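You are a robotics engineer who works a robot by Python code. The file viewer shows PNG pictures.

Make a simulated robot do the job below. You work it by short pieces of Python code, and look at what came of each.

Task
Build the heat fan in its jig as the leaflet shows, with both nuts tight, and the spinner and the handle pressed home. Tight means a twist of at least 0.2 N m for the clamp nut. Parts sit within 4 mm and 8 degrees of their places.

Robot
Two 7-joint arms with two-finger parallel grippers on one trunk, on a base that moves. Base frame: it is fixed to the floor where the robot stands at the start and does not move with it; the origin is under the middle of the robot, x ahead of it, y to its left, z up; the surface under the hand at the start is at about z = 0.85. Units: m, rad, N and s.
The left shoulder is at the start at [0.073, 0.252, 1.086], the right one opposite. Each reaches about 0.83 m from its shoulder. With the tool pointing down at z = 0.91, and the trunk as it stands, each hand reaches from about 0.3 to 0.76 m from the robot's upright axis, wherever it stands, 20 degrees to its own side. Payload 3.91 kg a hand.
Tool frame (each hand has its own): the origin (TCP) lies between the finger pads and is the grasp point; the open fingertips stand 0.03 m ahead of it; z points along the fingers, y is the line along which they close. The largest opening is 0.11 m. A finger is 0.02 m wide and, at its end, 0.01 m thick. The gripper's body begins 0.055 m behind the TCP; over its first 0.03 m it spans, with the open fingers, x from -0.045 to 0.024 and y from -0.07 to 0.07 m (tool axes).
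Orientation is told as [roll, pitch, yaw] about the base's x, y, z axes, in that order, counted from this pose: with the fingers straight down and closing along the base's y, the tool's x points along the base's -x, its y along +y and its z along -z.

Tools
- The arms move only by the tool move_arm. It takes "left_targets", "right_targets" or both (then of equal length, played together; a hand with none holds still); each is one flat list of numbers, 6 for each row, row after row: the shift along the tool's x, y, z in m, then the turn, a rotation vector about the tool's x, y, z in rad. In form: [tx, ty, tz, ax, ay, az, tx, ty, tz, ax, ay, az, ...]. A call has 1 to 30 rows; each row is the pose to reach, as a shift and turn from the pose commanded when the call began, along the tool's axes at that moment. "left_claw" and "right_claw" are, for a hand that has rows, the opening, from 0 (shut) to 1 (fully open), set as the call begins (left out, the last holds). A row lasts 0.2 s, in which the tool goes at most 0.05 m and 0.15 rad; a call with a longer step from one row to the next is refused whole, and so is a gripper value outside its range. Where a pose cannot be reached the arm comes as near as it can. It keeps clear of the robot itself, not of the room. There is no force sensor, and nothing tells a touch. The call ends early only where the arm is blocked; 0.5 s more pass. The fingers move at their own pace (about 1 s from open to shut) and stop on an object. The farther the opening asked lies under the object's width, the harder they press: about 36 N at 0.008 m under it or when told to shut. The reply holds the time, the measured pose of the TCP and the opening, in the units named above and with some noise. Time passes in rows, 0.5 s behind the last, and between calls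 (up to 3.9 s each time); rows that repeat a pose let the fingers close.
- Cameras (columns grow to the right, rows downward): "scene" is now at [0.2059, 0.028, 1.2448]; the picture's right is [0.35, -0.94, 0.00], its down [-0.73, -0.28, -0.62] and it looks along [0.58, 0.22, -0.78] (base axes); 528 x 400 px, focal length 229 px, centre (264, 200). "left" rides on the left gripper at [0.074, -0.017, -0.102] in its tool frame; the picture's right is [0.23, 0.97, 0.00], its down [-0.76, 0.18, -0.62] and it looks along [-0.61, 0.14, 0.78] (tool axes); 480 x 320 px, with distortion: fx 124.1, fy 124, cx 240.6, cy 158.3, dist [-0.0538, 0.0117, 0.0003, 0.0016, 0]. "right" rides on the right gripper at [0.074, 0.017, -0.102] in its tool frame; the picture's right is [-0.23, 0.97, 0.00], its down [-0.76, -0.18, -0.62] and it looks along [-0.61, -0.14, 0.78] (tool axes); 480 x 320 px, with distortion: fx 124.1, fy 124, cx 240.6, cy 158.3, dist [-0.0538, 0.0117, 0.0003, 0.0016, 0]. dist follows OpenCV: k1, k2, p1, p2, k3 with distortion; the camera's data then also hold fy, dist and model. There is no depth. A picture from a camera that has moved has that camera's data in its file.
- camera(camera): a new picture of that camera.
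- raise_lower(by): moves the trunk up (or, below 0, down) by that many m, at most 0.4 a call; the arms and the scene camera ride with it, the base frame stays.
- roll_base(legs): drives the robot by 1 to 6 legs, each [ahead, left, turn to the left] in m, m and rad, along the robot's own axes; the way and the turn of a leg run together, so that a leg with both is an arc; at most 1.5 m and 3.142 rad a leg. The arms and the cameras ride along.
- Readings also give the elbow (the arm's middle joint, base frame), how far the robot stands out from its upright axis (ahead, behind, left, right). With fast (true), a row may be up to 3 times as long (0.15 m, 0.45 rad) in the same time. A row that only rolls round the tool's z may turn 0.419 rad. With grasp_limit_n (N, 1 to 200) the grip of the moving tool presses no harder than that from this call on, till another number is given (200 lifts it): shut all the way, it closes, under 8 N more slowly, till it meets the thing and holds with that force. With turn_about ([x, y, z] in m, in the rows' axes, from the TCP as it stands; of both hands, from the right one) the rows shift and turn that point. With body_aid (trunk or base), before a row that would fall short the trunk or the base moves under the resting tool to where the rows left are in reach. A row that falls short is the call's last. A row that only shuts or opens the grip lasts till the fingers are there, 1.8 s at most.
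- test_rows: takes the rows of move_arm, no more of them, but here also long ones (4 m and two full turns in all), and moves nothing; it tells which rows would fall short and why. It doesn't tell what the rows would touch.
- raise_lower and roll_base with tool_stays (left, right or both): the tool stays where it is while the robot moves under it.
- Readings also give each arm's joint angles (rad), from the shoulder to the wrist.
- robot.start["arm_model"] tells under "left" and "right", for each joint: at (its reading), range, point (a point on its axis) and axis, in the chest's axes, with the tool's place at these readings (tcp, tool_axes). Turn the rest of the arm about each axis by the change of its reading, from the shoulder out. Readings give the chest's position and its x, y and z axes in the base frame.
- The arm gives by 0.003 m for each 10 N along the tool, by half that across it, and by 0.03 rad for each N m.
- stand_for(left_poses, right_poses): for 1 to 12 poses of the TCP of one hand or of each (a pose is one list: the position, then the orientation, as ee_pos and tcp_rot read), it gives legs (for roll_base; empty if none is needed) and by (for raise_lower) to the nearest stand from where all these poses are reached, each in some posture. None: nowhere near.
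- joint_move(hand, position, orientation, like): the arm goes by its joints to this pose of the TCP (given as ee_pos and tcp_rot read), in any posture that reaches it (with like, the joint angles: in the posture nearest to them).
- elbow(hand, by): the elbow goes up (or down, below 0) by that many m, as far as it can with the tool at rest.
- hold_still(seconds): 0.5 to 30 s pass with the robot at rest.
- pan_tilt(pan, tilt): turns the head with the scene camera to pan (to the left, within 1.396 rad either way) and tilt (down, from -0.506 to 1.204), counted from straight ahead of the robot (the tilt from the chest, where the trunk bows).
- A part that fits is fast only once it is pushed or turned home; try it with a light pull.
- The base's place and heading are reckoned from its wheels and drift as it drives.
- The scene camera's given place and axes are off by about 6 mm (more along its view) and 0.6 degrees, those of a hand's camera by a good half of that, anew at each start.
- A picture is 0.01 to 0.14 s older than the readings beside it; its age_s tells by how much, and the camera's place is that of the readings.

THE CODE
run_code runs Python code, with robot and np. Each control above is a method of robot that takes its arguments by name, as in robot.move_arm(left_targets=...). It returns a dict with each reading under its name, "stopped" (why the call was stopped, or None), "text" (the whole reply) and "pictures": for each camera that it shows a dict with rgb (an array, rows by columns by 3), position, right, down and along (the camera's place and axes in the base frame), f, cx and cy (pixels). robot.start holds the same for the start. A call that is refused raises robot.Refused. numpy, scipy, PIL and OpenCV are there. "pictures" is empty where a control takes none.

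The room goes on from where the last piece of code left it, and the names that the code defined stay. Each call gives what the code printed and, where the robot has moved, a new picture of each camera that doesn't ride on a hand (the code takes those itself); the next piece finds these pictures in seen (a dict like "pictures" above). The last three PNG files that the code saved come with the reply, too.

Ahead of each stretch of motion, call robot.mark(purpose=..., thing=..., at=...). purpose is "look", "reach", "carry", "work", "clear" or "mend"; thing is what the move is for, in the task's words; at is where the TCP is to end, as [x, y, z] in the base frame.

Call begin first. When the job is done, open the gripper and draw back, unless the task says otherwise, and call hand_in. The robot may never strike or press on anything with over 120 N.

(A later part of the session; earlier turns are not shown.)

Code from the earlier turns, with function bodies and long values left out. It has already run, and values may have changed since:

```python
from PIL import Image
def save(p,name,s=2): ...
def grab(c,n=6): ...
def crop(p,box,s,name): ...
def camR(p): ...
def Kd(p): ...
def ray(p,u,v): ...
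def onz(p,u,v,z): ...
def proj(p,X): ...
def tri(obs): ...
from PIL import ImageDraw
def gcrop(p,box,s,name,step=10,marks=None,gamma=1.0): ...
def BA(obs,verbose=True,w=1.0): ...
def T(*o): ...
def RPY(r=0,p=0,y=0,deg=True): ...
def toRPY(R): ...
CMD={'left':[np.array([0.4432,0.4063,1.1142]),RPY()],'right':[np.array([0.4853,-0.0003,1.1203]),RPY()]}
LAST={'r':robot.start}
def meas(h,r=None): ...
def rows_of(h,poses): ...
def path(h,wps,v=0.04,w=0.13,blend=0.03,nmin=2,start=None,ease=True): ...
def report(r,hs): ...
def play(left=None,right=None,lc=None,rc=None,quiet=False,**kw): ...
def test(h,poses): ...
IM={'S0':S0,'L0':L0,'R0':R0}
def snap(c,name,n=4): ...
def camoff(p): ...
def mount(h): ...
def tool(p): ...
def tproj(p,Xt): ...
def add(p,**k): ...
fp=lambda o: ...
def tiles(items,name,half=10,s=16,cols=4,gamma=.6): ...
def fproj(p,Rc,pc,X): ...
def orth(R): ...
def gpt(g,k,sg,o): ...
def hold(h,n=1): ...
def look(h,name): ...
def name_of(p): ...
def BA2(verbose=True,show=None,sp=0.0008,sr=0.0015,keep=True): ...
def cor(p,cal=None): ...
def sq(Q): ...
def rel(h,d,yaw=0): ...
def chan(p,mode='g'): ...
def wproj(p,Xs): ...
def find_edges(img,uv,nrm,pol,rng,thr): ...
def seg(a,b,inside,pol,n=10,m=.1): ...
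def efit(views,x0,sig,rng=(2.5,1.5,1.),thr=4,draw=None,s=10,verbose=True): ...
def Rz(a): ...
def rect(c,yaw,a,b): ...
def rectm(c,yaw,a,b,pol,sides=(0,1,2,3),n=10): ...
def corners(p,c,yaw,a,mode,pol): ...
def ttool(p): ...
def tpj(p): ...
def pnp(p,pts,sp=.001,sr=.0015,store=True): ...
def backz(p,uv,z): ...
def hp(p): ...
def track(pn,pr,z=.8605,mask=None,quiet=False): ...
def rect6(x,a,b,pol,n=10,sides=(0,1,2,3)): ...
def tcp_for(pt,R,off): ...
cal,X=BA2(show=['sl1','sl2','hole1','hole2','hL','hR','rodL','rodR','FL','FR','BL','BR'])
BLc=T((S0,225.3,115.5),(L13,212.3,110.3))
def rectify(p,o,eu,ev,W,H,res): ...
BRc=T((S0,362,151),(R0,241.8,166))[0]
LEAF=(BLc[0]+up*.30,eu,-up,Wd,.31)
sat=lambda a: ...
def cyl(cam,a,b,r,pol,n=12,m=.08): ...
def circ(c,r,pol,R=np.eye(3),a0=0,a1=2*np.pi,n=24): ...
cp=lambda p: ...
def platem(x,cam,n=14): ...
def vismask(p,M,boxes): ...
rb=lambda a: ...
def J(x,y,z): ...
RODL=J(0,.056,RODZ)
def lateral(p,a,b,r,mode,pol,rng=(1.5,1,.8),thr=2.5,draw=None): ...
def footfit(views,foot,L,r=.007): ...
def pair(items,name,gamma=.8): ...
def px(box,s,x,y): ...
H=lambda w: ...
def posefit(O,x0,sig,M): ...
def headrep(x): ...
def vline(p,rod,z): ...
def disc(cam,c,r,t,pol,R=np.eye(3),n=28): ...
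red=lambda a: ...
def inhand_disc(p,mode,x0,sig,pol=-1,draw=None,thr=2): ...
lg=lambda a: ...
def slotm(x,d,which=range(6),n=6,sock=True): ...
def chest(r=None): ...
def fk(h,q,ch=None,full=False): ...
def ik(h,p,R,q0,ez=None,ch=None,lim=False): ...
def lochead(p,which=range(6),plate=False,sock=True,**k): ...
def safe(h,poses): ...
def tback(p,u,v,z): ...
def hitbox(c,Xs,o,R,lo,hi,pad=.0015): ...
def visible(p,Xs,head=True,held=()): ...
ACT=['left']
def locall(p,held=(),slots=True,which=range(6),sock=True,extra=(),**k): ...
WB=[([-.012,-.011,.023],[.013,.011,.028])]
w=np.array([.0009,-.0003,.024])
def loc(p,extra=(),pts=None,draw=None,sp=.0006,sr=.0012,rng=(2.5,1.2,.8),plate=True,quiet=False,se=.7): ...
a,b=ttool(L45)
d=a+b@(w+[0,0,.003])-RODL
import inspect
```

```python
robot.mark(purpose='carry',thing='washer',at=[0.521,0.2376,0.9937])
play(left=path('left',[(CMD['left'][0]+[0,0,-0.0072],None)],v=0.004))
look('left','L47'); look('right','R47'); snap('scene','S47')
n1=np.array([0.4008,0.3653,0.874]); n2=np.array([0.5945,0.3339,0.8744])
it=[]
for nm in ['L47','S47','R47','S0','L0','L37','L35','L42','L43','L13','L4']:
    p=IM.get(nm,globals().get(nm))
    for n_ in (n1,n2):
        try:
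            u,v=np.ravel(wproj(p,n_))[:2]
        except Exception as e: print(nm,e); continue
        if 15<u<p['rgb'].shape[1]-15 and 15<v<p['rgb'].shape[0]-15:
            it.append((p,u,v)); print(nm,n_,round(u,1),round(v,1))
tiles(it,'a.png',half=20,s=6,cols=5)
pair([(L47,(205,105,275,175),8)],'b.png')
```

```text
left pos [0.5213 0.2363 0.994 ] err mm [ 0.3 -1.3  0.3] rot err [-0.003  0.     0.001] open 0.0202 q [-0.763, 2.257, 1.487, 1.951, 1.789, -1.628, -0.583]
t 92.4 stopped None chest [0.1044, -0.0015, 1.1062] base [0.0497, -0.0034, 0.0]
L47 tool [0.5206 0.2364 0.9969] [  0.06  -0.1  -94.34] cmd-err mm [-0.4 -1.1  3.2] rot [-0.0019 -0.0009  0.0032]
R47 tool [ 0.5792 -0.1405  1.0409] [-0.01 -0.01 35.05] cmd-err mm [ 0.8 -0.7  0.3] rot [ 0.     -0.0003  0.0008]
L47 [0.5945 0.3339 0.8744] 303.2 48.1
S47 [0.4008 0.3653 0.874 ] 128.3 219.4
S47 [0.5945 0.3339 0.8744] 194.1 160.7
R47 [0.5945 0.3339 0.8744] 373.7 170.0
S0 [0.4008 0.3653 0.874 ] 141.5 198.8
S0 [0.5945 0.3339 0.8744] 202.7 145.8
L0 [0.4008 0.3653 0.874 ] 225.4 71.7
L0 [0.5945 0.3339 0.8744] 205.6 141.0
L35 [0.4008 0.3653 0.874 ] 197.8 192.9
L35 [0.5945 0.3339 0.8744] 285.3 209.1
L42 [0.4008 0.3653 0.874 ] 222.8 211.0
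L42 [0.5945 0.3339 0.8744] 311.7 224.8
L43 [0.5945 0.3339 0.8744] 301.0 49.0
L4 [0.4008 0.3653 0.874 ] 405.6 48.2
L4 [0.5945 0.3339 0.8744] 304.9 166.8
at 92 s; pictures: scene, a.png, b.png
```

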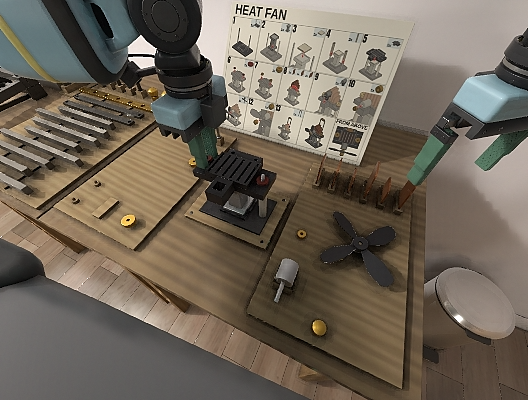

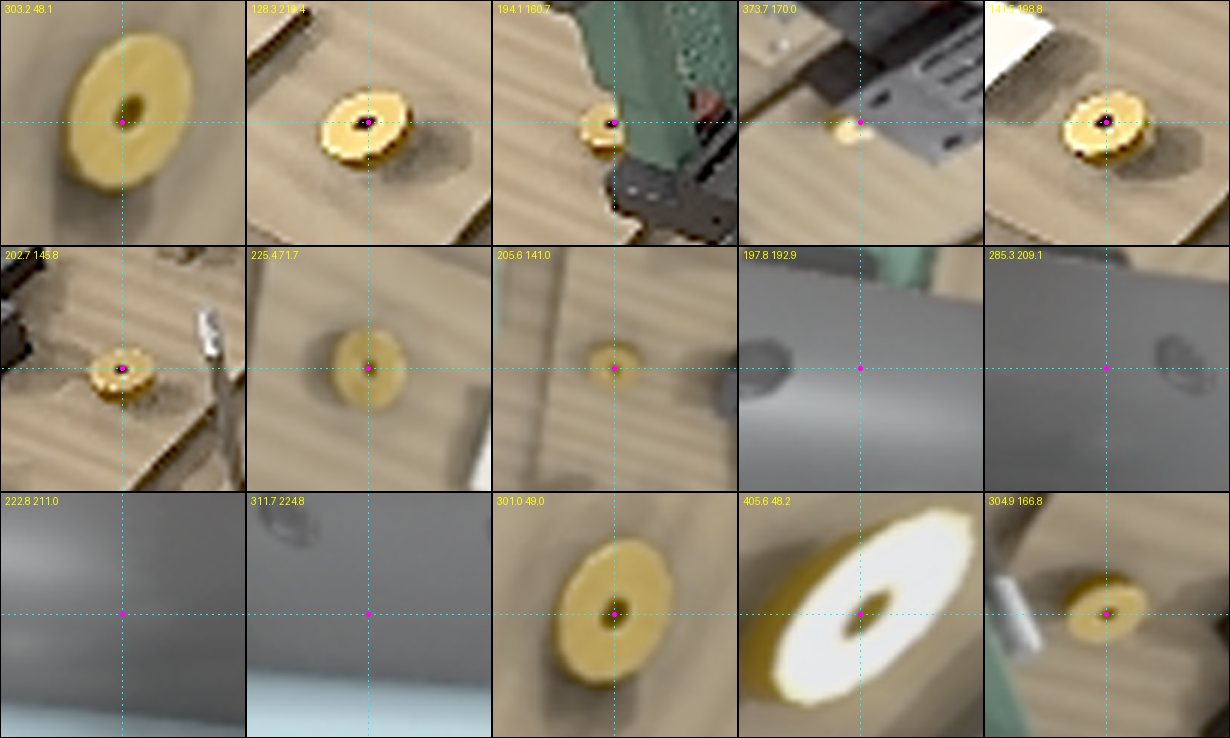

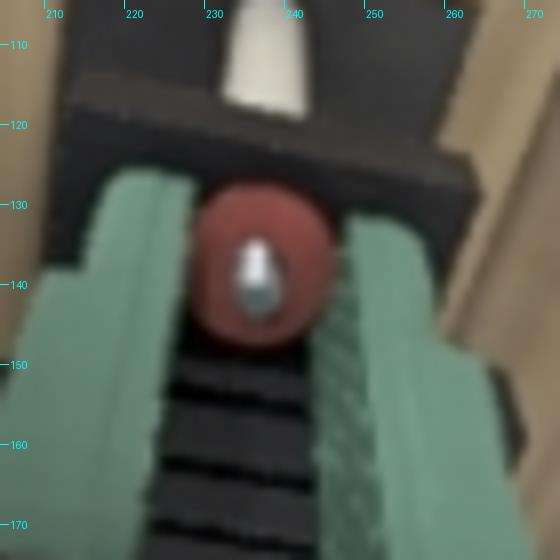

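```python
print(list(IM.keys()))
it=[]
for nm in IM:
    p=IM[nm]
    if nm[0]=='S': continue
    for k,n_ in enumerate((n1,n2)):
        try: u,v=np.ravel(wproj(p,n_))[:2]
        except Exception as e: continue
        d=n_-np.array(p['position']); D=np.linalg.norm(d)
        if 10<u<470 and 5<v<175 and d@np.array(p['along'])>0:
            print(nm,k+1,round(u,1),round(v,1),'dist',round(D,3),'elev',round(np.degrees(np.arcsin(-d[2]/D)),1))
gcrop(L47,(440,180,480,230),14,'a.png')
save(IM['L37'],'b.png',2)
```

```text
['S0', 'L0', 'R0', 'S1', 'R1', 'L1', 'S2', 'L2', 'L3', 'S3', 'L4', 'S4', 'R2', 'L5', 'S5', 'L6', 'S6', 'L7', 'S7', 'L8', 'S8', 'L9', 'L10', 'L11', 'L12', 'S12', 'L13', 'S13', 'L14', 'L15', 'L16', 'S16', 'R16', 'L17', 'S17', 'R17', 'L18', 'S18', 'L19', 'S19', 'L20', 'L21', 'S21', 'R21', 'L22', 'S22', 'L23', 'L24', 'S24', 'L25', 'L26', 'L27', 'S27', 'R27', 'L28', 'S28', 'R28', 'L29', 'S29', 'R29', 'L30', 'S30', 'R30', 'L31', 'S31', 'R31', 'L32', 'S32', 'L33', 'S33', 'R33', 'L34', 'L35', 'S35', 'R35', 'L36', 'L37', 'S37', 'R37', 'L38', 'R38', 'S38', 'L39', 'S39', 'R39', 'L40', 'R40', 'L41', 'R41', 'L42', 'S42', 'L43', 'S43', 'R43', 'L44', 'L45', 'L46', 'S46', 'R46', 'L47', 'R47', 'S47']
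L0 1 225.4 71.7 dist 0.345 elev 83.6
L0 2 205.6 141.0 dist 0.413 elev 56.0
R0 2 359.9 111.1 dist 0.506 elev 43.4
R1 1 437.2 135.3 dist 0.601 elev 26.5
L1 1 202.3 25.6 dist 0.23 elev 76.6
L1 2 160.8 139.2 dist 0.302 elev 47.7
L2 1 182.5 8.0 dist 0.188 elev 71.1
L2 2 144.9 151.1 dist 0.271 elev 40.8
L3 1 182.3 7.8 dist 0.188 elev 71.0
L3 2 144.7 151.3 dist 0.271 elev 40.7
L4 1 405.6 48.2 dist 0.276 elev 45.0
L4 2 304.9 166.8 dist 0.297 elev 40.9
R2 1 438.1 136.3 dist 0.6 elev 26.5
L5 1 423.8 45.6 dist 0.269 elev 42.4
L5 2 308.3 171.2 dist 0.289 elev 38.8
L6 1 178.1 113.1 dist 0.174 elev 59.7
L7 1 169.5 120.5 dist 0.151 elev 55.5
L8 1 391.9 48.1 dist 0.292 elev 47.0
L8 2 302.5 160.3 dist 0.309 elev 43.6
L9 1 400.6 47.5 dist 0.283 elev 45.8
L9 2 304.0 163.9 dist 0.302 elev 42.1
L10 1 401.1 47.5 dist 0.283 elev 45.5
L10 2 304.2 164.0 dist 0.302 elev 41.8
L11 1 402.4 47.3 dist 0.286 elev 45.2
L11 2 304.9 163.9 dist 0.304 elev 41.7
L12 1 403.0 47.3 dist 0.286 elev 45.2
L12 2 305.1 163.9 dist 0.304 elev 41.6
L16 2 359.4 80.8 dist 0.374 elev 43.5
R16 1 437.9 136.5 dist 0.6 elev 26.5
L17 2 360.1 86.1 dist 0.366 elev 42.0
R17 1 438.1 136.4 dist 0.6 elev 26.5
L18 2 378.0 131.9 dist 0.307 elev 27.2
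L21 2 300.3 82.5 dist 0.331 elev 51.3
R21 1 437.8 136.3 dist 0.6 elev 26.5
L22 2 300.9 85.3 dist 0.324 elev 50.1
L23 2 307.5 128.9 dist 0.25 elev 33.9
L24 2 163.2 111.9 dist 0.233 elev 55.8
L25 2 97.7 99.9 dist 0.177 elev 43.4
L26 2 97.3 100.2 dist 0.177 elev 43.4
R27 1 438.1 136.2 dist 0.6 elev 26.5
R28 1 437.7 136.2 dist 0.6 elev 26.5
R29 1 438.4 136.3 dist 0.6 elev 26.5
R30 1 436.7 136.7 dist 0.599 elev 26.6
R31 1 437.7 136.3 dist 0.6 elev 26.6
R33 1 437.3 136.2 dist 0.6 elev 26.6
R35 1 437.1 136.1 dist 0.6 elev 26.6
R37 1 448.4 138.4 dist 0.602 elev 26.5
R38 1 468.2 118.5 dist 0.607 elev 26.4
R38 2 372.6 170.2 dist 0.576 elev 27.8
R39 1 468.7 118.3 dist 0.607 elev 26.3
R39 2 372.8 170.2 dist 0.576 elev 27.8
R40 2 373.7 170.0 dist 0.576 elev 27.8
R41 2 373.6 170.1 dist 0.576 elev 27.8
L43 2 301.0 49.0 dist 0.254 elev 69.4
R43 2 373.7 170.1 dist 0.576 elev 27.8
L44 2 299.9 48.6 dist 0.251 elev 69.6
L45 2 302.3 47.5 dist 0.245 elev 69.4
L46 2 300.8 49.0 dist 0.245 elev 69.4
R46 2 373.7 170.1 dist 0.577 elev 27.7
L47 2 303.2 48.1 dist 0.241 elev 68.5
R47 2 373.7 170.0 dist 0.577 elev 27.8
at 92 s; pictures: a.png, b.png
```

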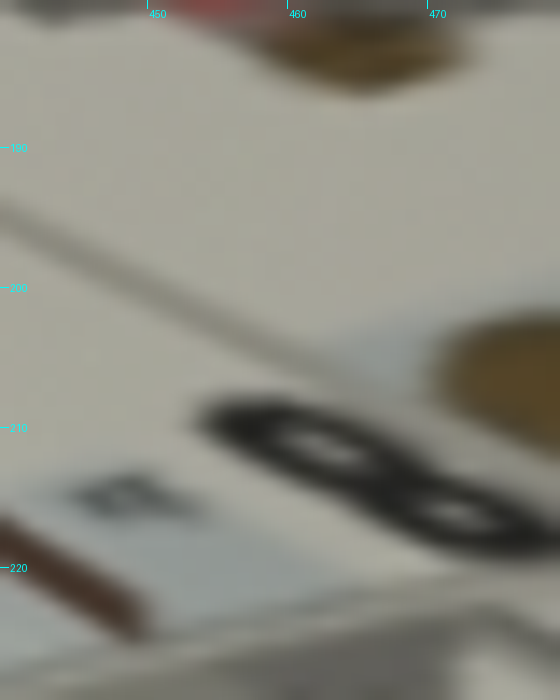

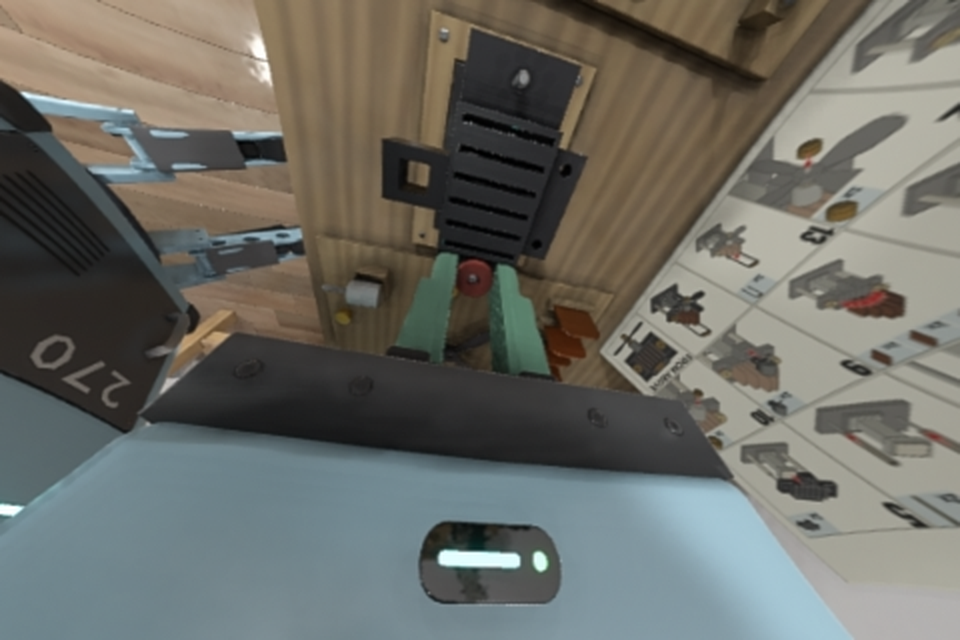

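```python
it=[]
for nm,n_ in [('L18',n2),('L23',n2),('L25',n2),('L2',n2),('L7',n1),('L6',n1),('L5',n1),('L24',n2),('L2',n1),('R38',n1),('S47',n1),('S0',n2)]:
    p=IM[nm]; u,v=np.ravel(wproj(p,n_))[:2]; it.append((p,u,v))
tiles(it,'a.png',half=20,s=8,cols=4)
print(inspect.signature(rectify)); print(BLc,BRc,LEAF if not hasattr(LEAF,'shape') else LEAF.shape)
save(IM['L13'],'b.png',2); save(IM['L18'],'c.png',2)
```

```text
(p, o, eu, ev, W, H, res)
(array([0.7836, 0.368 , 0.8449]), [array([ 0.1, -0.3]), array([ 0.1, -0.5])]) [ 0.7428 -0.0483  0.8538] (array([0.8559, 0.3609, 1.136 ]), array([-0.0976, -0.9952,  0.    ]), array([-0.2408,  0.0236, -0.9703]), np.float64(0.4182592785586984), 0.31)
at 92 s; pictures: a.png, b.png, c.png
```

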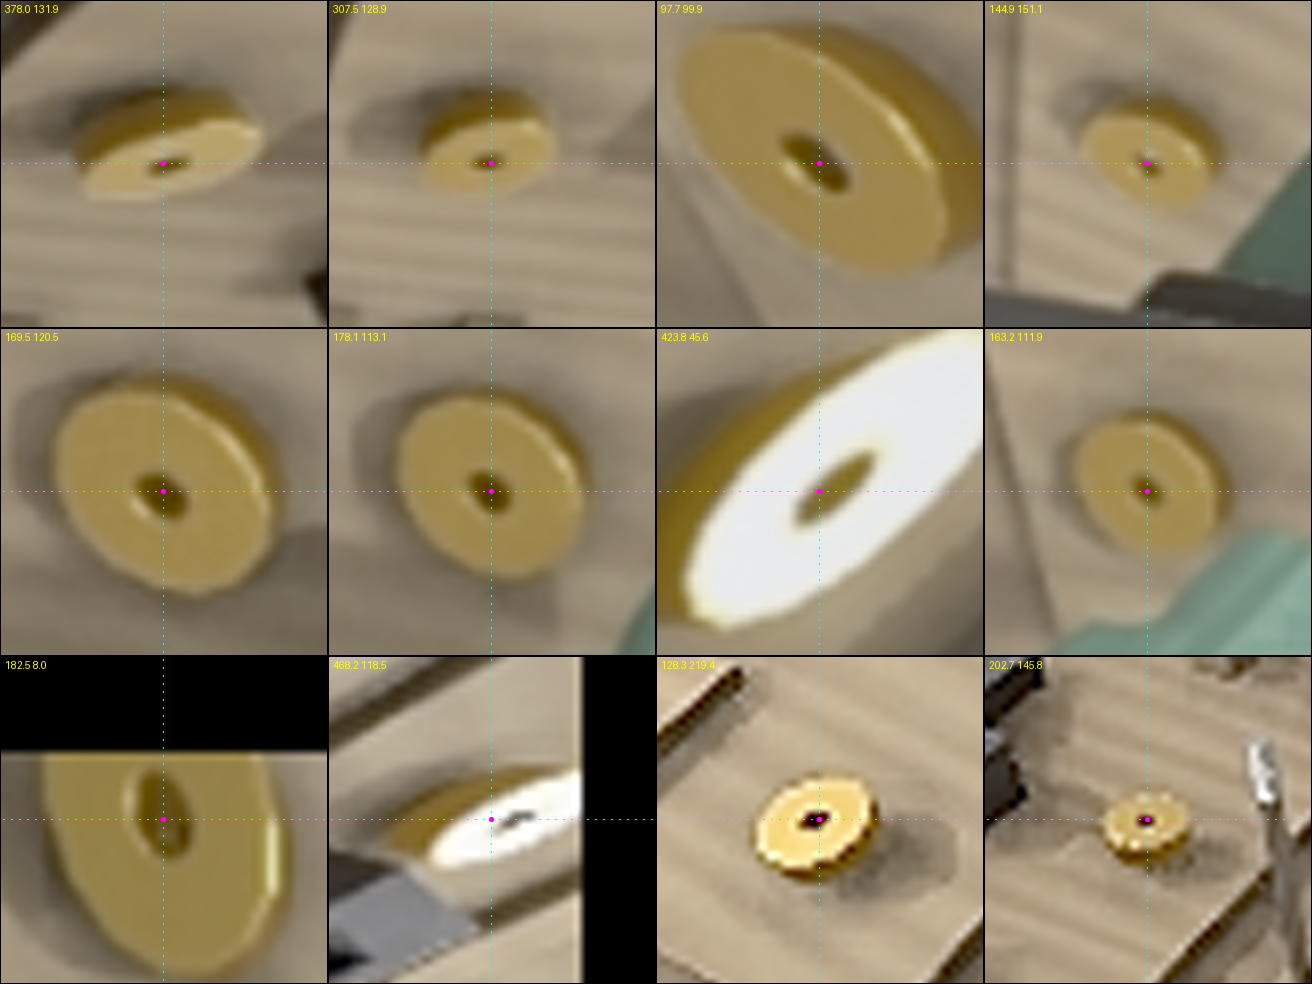

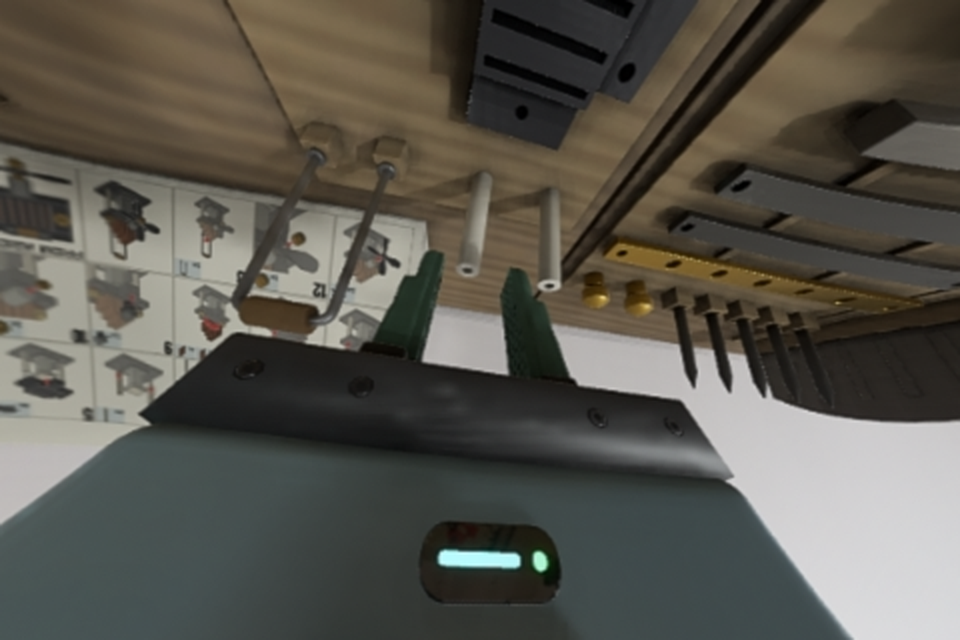

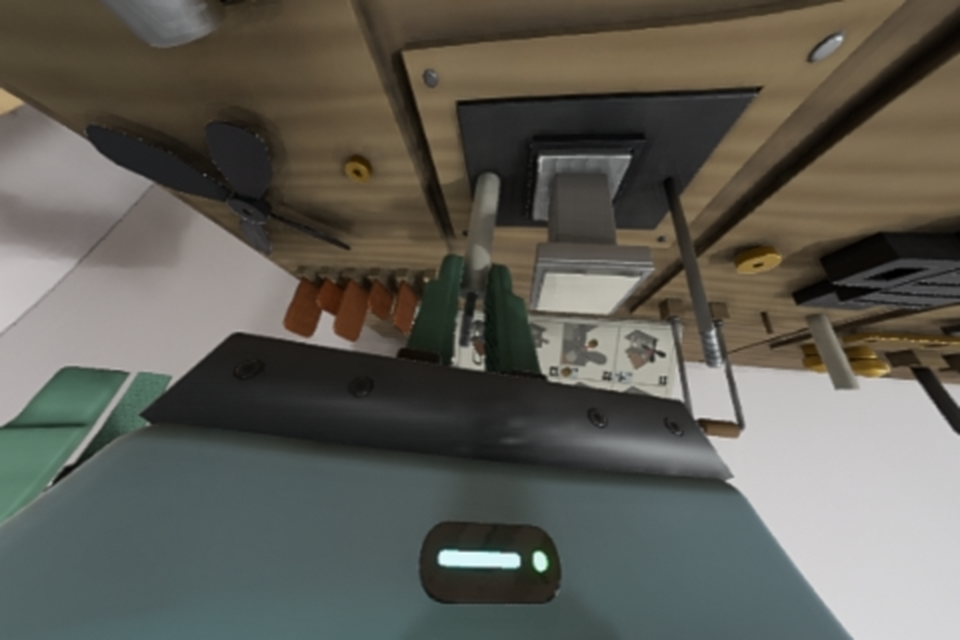

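```python
def overlay(p,curves,box,s,gamma=0.7):
    x0,y0,x1,y1=box
    im=Image.fromarray((255*(p['rgb']/255.)**gamma).astype(np.uint8)).crop(box).resize(((x1-x0)*s,(y1-y0)*s),Image.BICUBIC)
    d=ImageDraw.Draw(im)
    for k,C in enumerate(curves):
        uv=np.array([np.ravel(wproj(p,q))[:2] for q in C])
        uv=(uv-[x0,y0]+0.5)*s
        col=[(255,0,255),(0,255,255),(255,0,0),(0,255,0),(255,255,0),(0,128,255)][k%6]
        for a in uv: d.ellipse([a[0]-1,a[1]-1,a[0]+1,a[1]+1],fill=col)
    return im
def ring(c,r,R=np.eye(3),n=48):
    a=np.linspace(0,2*np.pi,n,endpoint=False)
    return np.array(c)+(np.c_[r*np.cos(a),r*np.sin(a),0*a])@R.T
def line(a,b,n=25): return np.linspace(a,b,n)
def sheet(ims,name,cols=3):
    w=max(i.size[0] for i in ims); h=max(i.size[1] for i in ims)
    rows=(len(ims)+cols-1)//cols
    S=Image.new('RGB',(w*min(cols,len(ims)),h*rows))
    for k,i in enumerate(ims): S.paste(i,((k%cols)*w,(k//cols)*h))
    S.save(name)
def boxat(p,Xw,half):
    u,v=np.ravel(wproj(p,Xw))[:2]; u=int(round(u)); v=int(round(v)); return (u-half,v-half,u+half,v+half)
ims=[]
for nm,n_,hf,s in [('L18',n2,14,14),('L23',n2,14,14),('L25',n2,28,7),('L7',n1,20,10),('L5',n1,28,7),('S0',n1,14,14)]:
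    p=IM[nm]; ims.append(overlay(p,[ring(n_,0.015),ring(n_-[0,0,0.008],0.015),ring(n_-[0,0,0.014],0.015),ring(n_,0.003,n=16)],boxat(p,n_,hf),s))
sheet(ims,'a.png')
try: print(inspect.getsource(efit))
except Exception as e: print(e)
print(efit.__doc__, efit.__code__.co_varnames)
```

```text
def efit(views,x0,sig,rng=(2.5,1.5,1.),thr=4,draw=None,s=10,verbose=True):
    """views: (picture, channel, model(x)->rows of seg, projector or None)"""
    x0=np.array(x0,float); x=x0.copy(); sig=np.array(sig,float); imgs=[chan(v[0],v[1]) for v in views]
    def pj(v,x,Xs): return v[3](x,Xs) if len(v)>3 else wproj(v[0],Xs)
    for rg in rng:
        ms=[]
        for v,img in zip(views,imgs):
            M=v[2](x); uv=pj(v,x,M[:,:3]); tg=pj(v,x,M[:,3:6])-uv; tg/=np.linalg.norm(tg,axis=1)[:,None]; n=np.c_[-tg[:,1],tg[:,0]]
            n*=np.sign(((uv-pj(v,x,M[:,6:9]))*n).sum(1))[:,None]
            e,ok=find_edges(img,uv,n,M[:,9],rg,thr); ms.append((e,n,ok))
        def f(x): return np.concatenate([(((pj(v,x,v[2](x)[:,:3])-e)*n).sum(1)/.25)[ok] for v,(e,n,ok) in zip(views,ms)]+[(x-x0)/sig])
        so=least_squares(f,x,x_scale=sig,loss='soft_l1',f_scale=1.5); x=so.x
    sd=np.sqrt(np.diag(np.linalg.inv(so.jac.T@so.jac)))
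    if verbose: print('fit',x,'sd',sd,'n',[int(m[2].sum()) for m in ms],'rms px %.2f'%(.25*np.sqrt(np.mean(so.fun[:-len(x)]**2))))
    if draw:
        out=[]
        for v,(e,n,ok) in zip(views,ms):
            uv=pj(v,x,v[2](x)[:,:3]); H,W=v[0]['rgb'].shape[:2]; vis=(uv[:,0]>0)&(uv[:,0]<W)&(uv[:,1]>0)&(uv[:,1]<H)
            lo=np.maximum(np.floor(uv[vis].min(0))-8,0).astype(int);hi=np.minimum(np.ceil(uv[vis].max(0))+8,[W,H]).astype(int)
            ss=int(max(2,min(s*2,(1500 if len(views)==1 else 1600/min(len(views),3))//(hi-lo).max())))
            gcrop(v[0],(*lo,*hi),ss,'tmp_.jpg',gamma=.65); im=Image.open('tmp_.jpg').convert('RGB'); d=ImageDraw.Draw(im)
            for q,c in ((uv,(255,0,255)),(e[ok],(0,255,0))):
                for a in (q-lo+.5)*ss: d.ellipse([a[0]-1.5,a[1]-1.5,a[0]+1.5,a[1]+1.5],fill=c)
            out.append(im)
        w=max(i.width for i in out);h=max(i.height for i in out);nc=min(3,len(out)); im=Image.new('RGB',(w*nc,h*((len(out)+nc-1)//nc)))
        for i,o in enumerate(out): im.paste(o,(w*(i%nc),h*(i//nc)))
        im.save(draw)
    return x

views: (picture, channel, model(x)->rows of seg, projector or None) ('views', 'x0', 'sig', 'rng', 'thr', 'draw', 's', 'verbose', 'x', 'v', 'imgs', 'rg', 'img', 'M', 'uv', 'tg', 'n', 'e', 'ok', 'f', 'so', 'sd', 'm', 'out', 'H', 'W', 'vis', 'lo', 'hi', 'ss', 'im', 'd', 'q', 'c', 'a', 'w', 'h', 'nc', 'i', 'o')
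at 92 s; pictures: a.png
```

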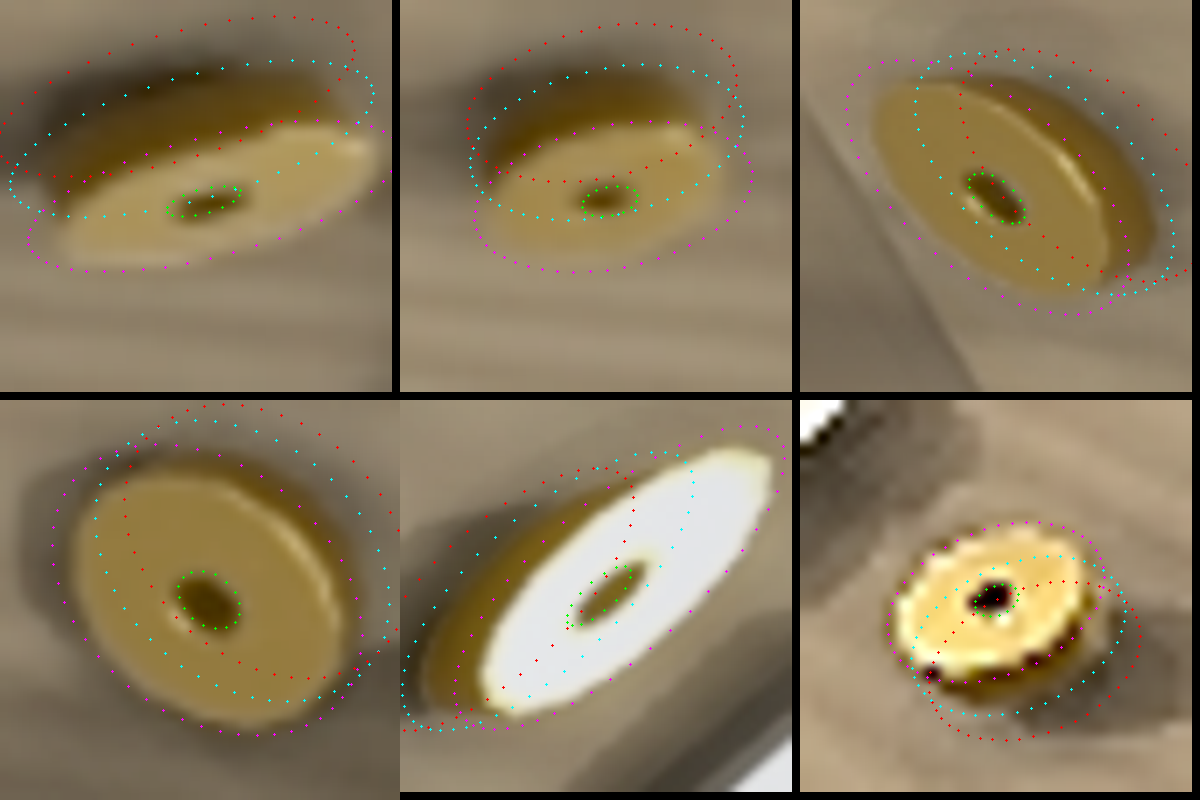

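```python
c=CMD['left'][0].copy(); Rn=RPY(0,0,0)
hov=np.array([0.5945,0.3339,0.8744+0.029+0.008])
up=path('left',[(c+[0,0,0.022],None)],v=.02,ease=False,nmin=2)
fly=path('left',[(c+[0,0.002,0.034],None),((0.575,0.322,1.015),RPY(0,0,-22)),((0.5945,0.3339,0.955),Rn),(hov,Rn)],v=.035,start=up[-1],blend=.02)
safe('left',up+fly)
print(len(fly)); 
robot.mark(purpose='clear',thing='washer',at=list(c+[0,0,0.03]))
play(left=hold('left'),lc=0.031,quiet=True)
play(left=up,quiet=True)
robot.mark(purpose='reach',thing='clamp nut',at=[0.5945,0.3339,0.8984])
play(left=fly,lc=0.042)
look('left','L48'); snap('scene','S48'); look('right','R48')
save(L48,'a.png',2)
pair([(S48,(190,130,290,210),8),(R48,(370,115,450,195),8)],'b.png')
```

```text
16
left pos [0.5945 0.3335 0.909 ] err mm [ 0.  -0.4 -2.4] rot err [-0.002  0.003  0.005] open 0.0418 q [-0.833, 2.206, 1.307, 1.641, 1.688, -1.47, 0.688]
t 97.6 stopped None chest [0.1044, 0.0005, 1.1012] base [0.0497, -0.0034, 0.0]
L48 tool [0.5957 0.3337 0.91  ] [0.01 0.27 0.32] cmd-err mm [ 1.2 -0.2 -1.4] rot [0.0002 0.0046 0.0055]
R48 tool [ 0.5793 -0.1403  1.0407] [-0.03  0.01 35.05] cmd-err mm [ 0.9 -0.5  0.1] rot [-0.0005 -0.0001  0.001 ]
at 98 s; pictures: scene, a.png, b.png
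```

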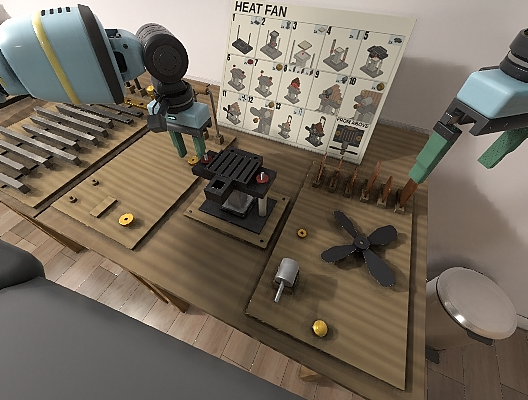

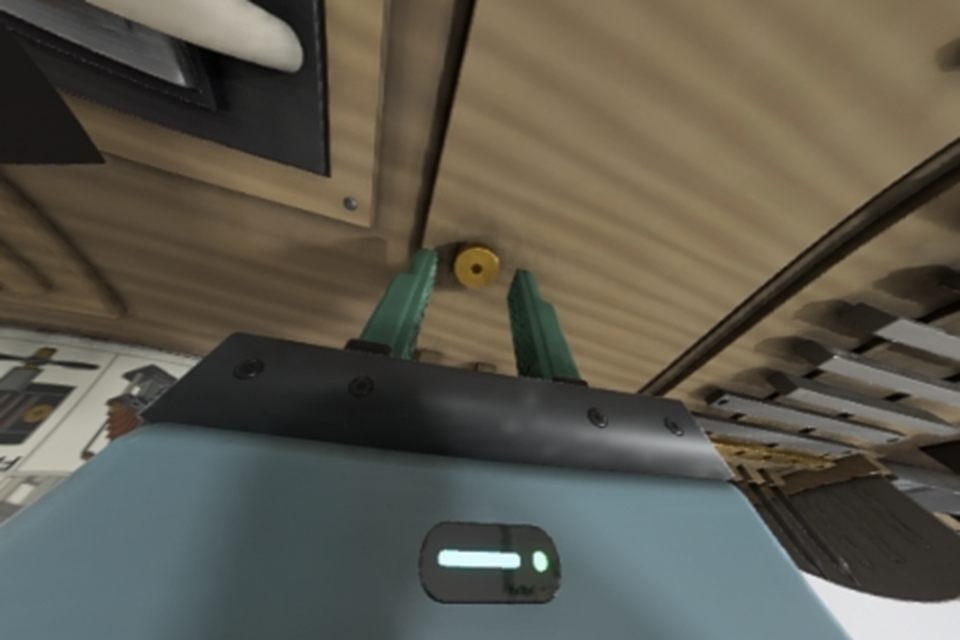

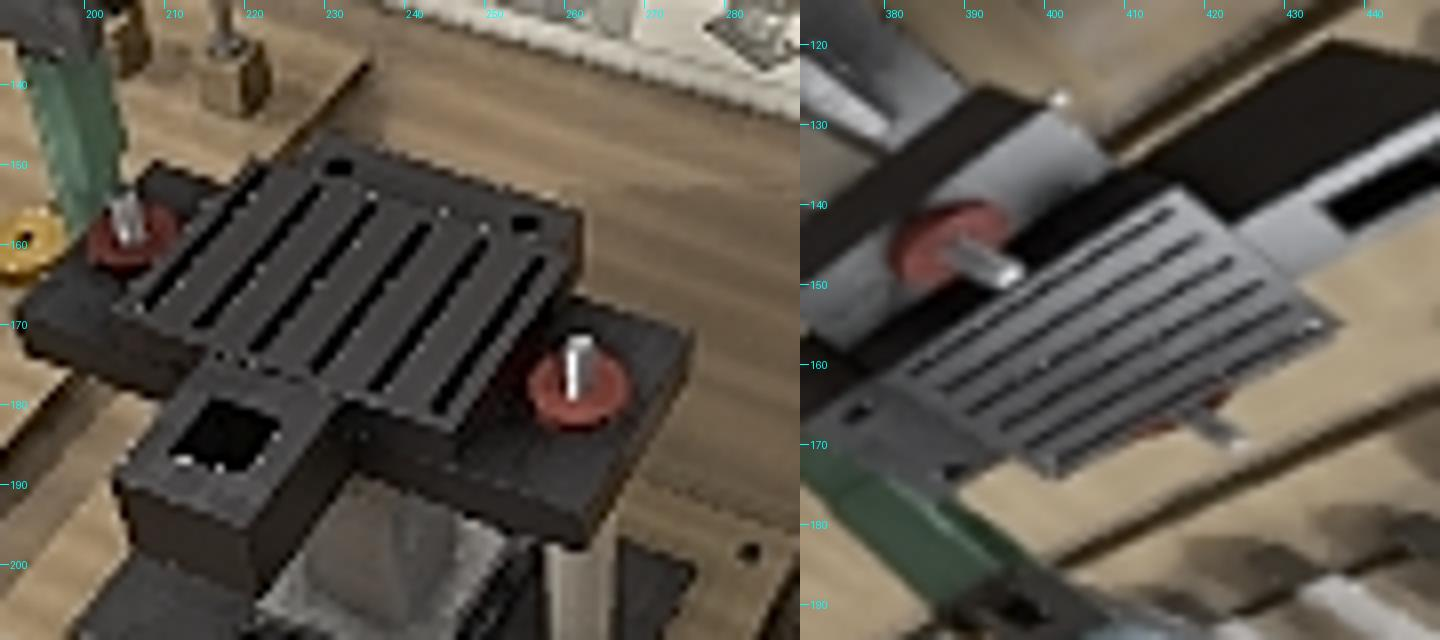

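```python
ACT[0]='left'
locall(L48,slots=False,pts={'BL':(174.8,101.5)} if 0 else None)
print(wproj(L48,X['BL']))
locall(L47,held=WB)
yel=lambda a:200*((a[...,0]+a[...,1])/2-a[...,2])/((a[...,0]+a[...,1])/2+a[...,2]+10)
def nutm(p):
    c=cp(p)
    return lambda x: disc(c,x[:3],x[3],x[4],-1)
views=[(IM[k],yel,nutm(IM[k])) for k in ['L48','L47','L25','L23','L18','L43']]
xn=efit(views,[0.5945,0.3339,0.8744,0.013,0.008],[.003,.003,.003,.002,.003],thr=2,draw='a.png')
a,b=ttool(L48); print('nut in tool',b.T@(xn[:3]-a))
xt=inhand_disc(L48,yel,[0,0,a[2]-0.8744,xn[3],xn[4]],[.003,.003,.0003,.0003,.0005],draw='b.png')
gcrop(L48,(205,110,275,160),14,'c.png')
```

```text
L48 shift [-0.3 -0.4 -0.2] [-0.0002 -0.0003  0.    ] n [32] med px 0.09 
  true tool [0.5955 0.3333 0.9097] [-0.    0.25  0.32] minus cmd [ 1.  -0.6 -1.7]
[[174.8669 101.2032]]
L47 shift [ 0.1 -0.8 -2.2] [-0.001   0.0001 -0.0001] n [38, 20] med px 0.32 
  true tool [0.5208 0.2355 0.9947] [  0.06  -0.16 -94.34] minus cmd [-0.2 -2.1  1. ]
fit [0.5946 0.333  0.873  0.0128 0.0071] sd [0.0001 0.0001 0.0001 0.0001 0.0002] n [25, 26, 28, 25, 18, 25] rms px 0.55
nut in tool [ 0.0007 -0.0003  0.0367]
fit [ 0.0007 -0.0008  0.0353  0.0131  0.0066] sd [0.0002 0.0001 0.0003 0.0001 0.0005] n [27] rms px 0.55
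at 98 s; pictures: a.png, b.png, c.png
```

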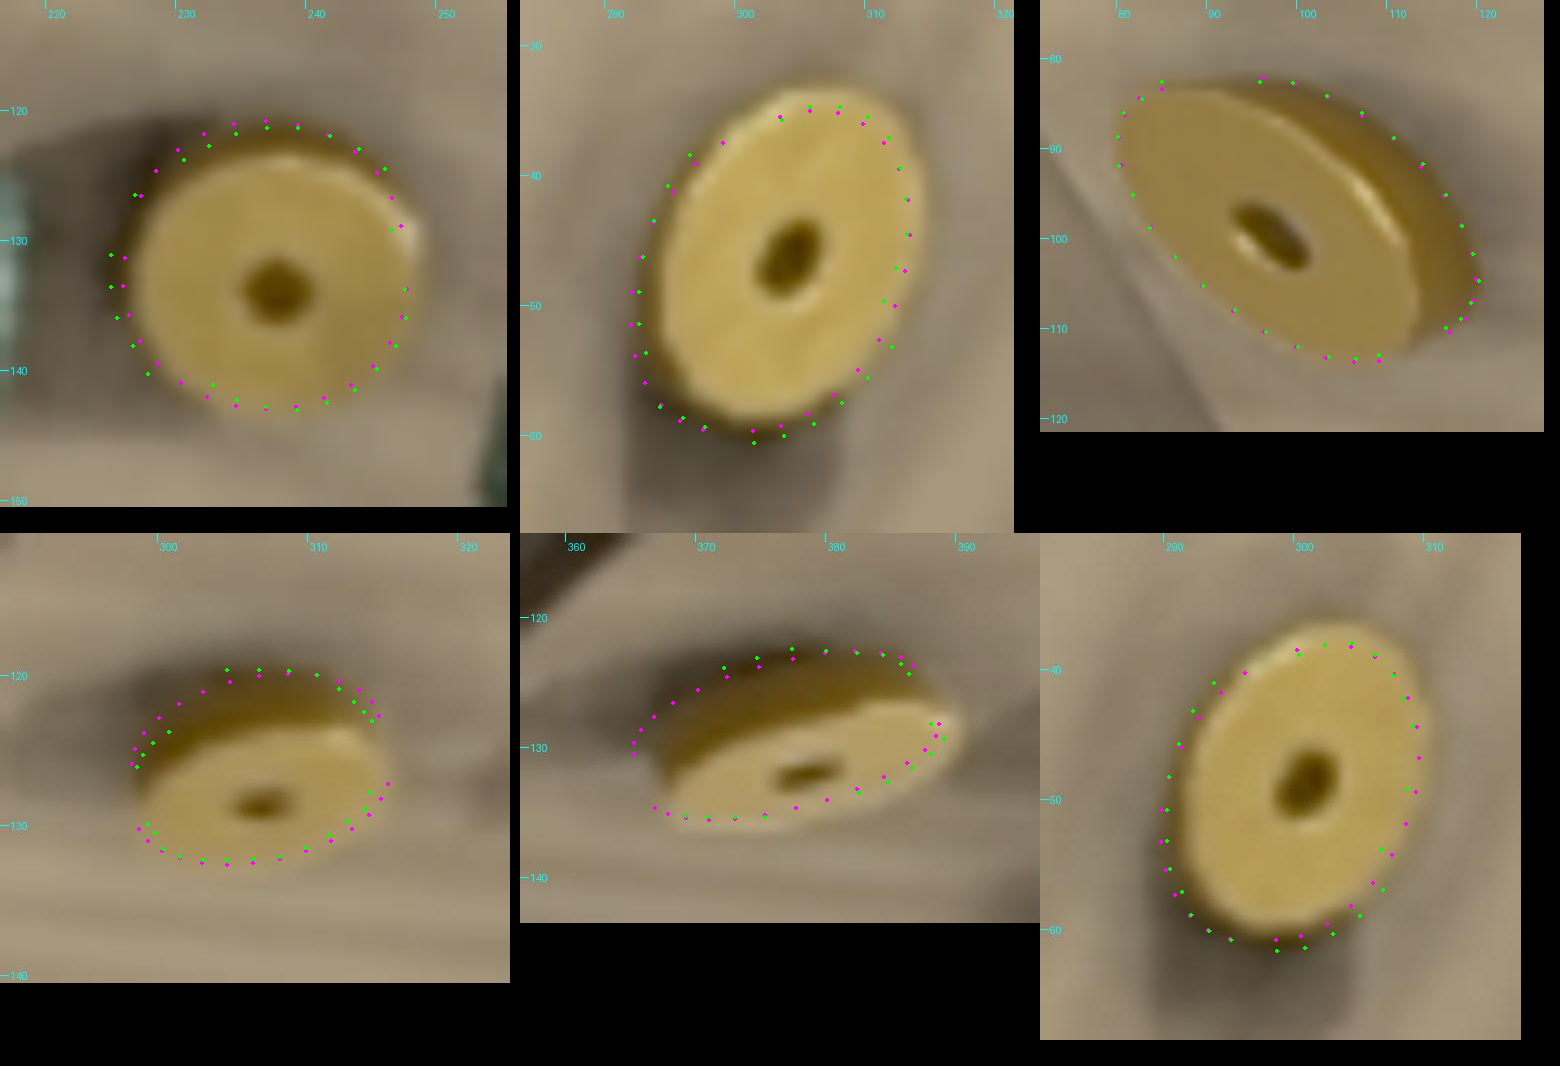

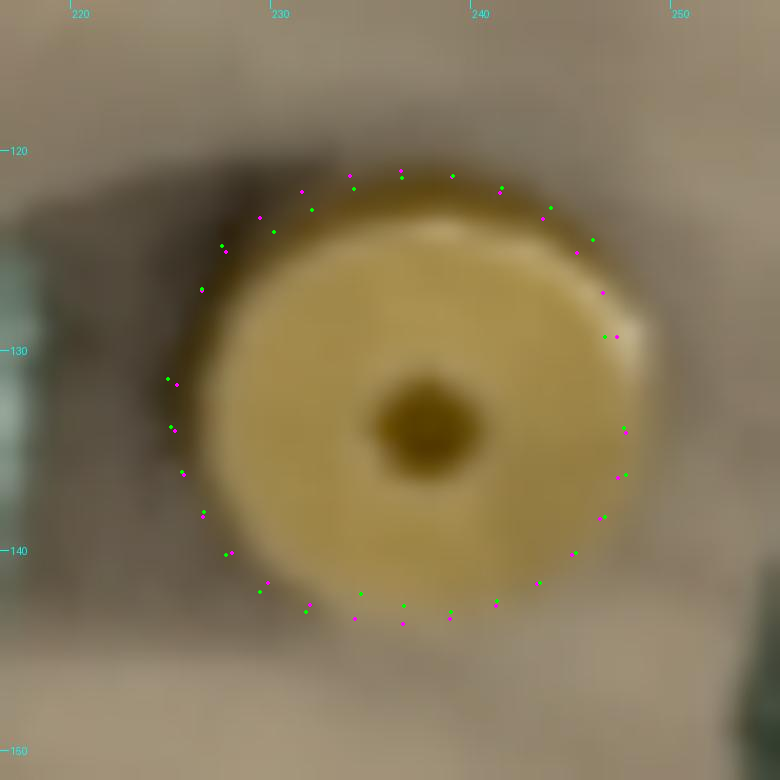

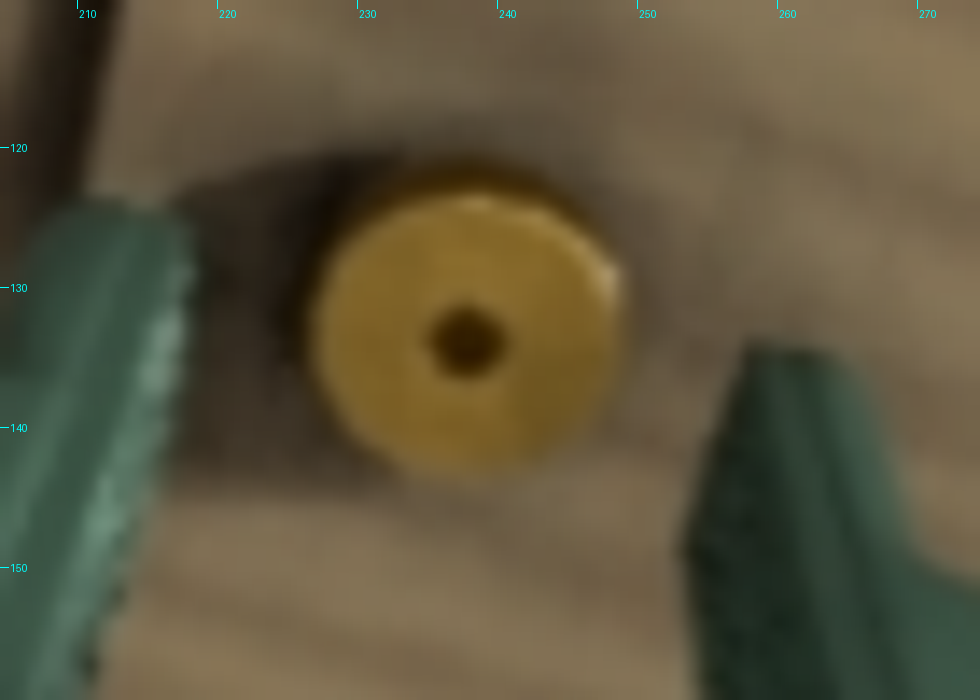

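```python
Xn,r_=T((L48,237.9,133.9),(L47,304,46.4),(L25,97.2,99.6),(L23,307.2,128.7),(L18,378.4,132.1),(L43,300.9,48.9)); print(Xn,r_)
a,b=ttool(L48); print(b.T@(Xn-a)); 
for z in (.0345,.0355,.0365): print(tback(L48,237.9,133.9,z))
print(tback(L47,236.4,137.4,0.025))
```

```text
[0.5941 0.3339 0.8747] [array([-0.1,  0.1]), array([-0. ,  0.4]), array([-0. , -0.1]), array([0.4, 0.2]), array([-0.1, -0.2]), array([-0.1,  0. ])]
[0.0013 0.0006 0.0351]
[0.0018 0.0007 0.0345]
[0.0013 0.0008 0.0355]
[0.0007 0.0009 0.0365]
[ 0.0021 -0.0009  0.025 ]
at 98 s; pictures: none, as the robot has not moved
```

```python
play(left=path('left',[((0.5939,0.3339,0.8993),None)],v=.006))
look('left','L49'); locall(L49,slots=False)
gcrop(L49,(205,110,275,160),14,'c.png')
a,b=ttool(L49); print(b.T@(Xn-a), tpj(L49)(0,b.T@(Xn-a)))
```

```text
left pos [0.5935 0.3334 0.8986] err mm [-0.4 -0.5 -0.7] rot err [-0.002  0.003  0.005] open 0.0418 q [-0.846, 2.203, 1.295, 1.648, 1.677, -1.447, 0.691]
t 98.7 stopped None chest [0.1043, 0.0006, 1.1012] base [0.0497, -0.0034, 0.0]
L49 tool [0.5953 0.3358 0.9001] [0.03 0.29 0.34] cmd-err mm [1.4 1.9 0.8] rot [0.0005 0.005  0.0059]
L49 shift [-1.  -2.1 -0.3] [-0.0006  0.0001  0.    ] n [31] med px 0.11 
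  true tool [0.5943 0.3336 0.8998] [-0.01  0.29  0.34] minus cmd [ 0.4 -0.3  0.5]
[0.0001 0.0003 0.0252] [[237.1262 139.16  ]]
at 99 s; pictures: scene, c.png
```

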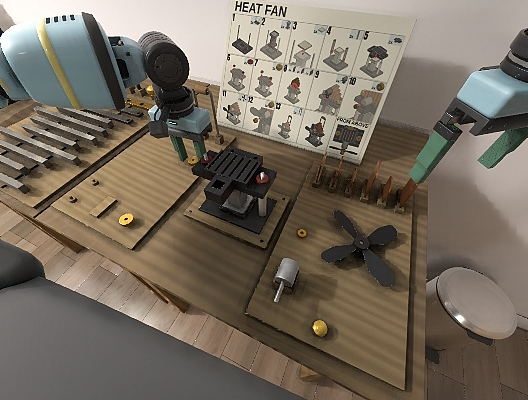

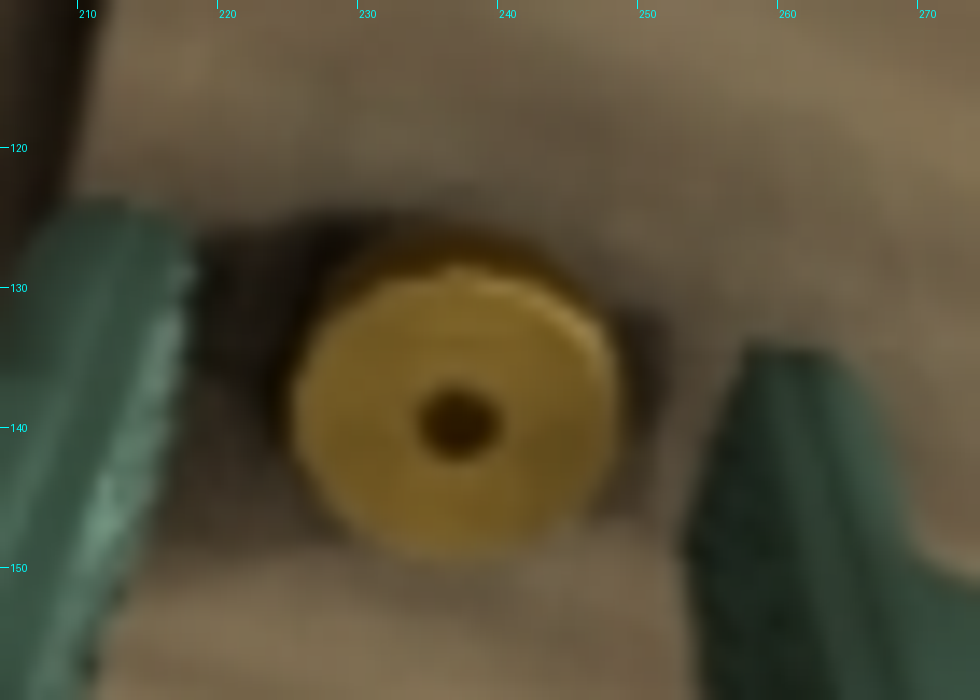

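```python
c=CMD['left'][0].copy()
Y0=100
hv=np.array([RODL[0],RODL[1],1.023])
carry=path('left',[(c+[0,0,0.06],None),((0.575,0.305,1.03),RPY(0,0,35)),(hv+[0,0,0.015],RPY(0,0,Y0-5)),(hv,RPY(0,0,Y0))],v=.035,blend=.025)
test('left',carry)
turn=[(hv-[0,0,0.015],RPY(0,0,Y0-k)) for k in np.arange(0,331,30)]
r=robot.test_rows(left_targets=rows_of('left',carry[::2]+turn)); print(len(carry[::2]),r['text'])
play(left=hold('left'),lc=0,grasp_limit_n=24)
look('left','L50'); gcrop(L50,(205,110,275,160),14,'c.png')
```

```text
every row is in reach
9 left hand would fall short: row 20, 21 (row 20: joint 2, 7 at its end (1 is at the shoulder); short by 0.002 m and 0.541 rad; another posture of the arm reaches the last pose; with body_aid the robot looks for a place from which the rows are in reach)
left pos [0.5935 0.3335 0.8985] err mm [-0.4 -0.4 -0.8] rot err [-0.002  0.003  0.005] open 0.0248 q [-0.846, 2.203, 1.295, 1.648, 1.677, -1.447, 0.691]
t 99.9 stopped None chest [0.1043, 0.0006, 1.1012] base [0.0497, -0.0034, 0.0]
L50 tool [0.5953 0.3358 0.9   ] [0.04 0.28 0.31] cmd-err mm [1.4 1.9 0.7] rot [0.0006 0.0049 0.0055]
at 100 s; pictures: scene, c.png
```

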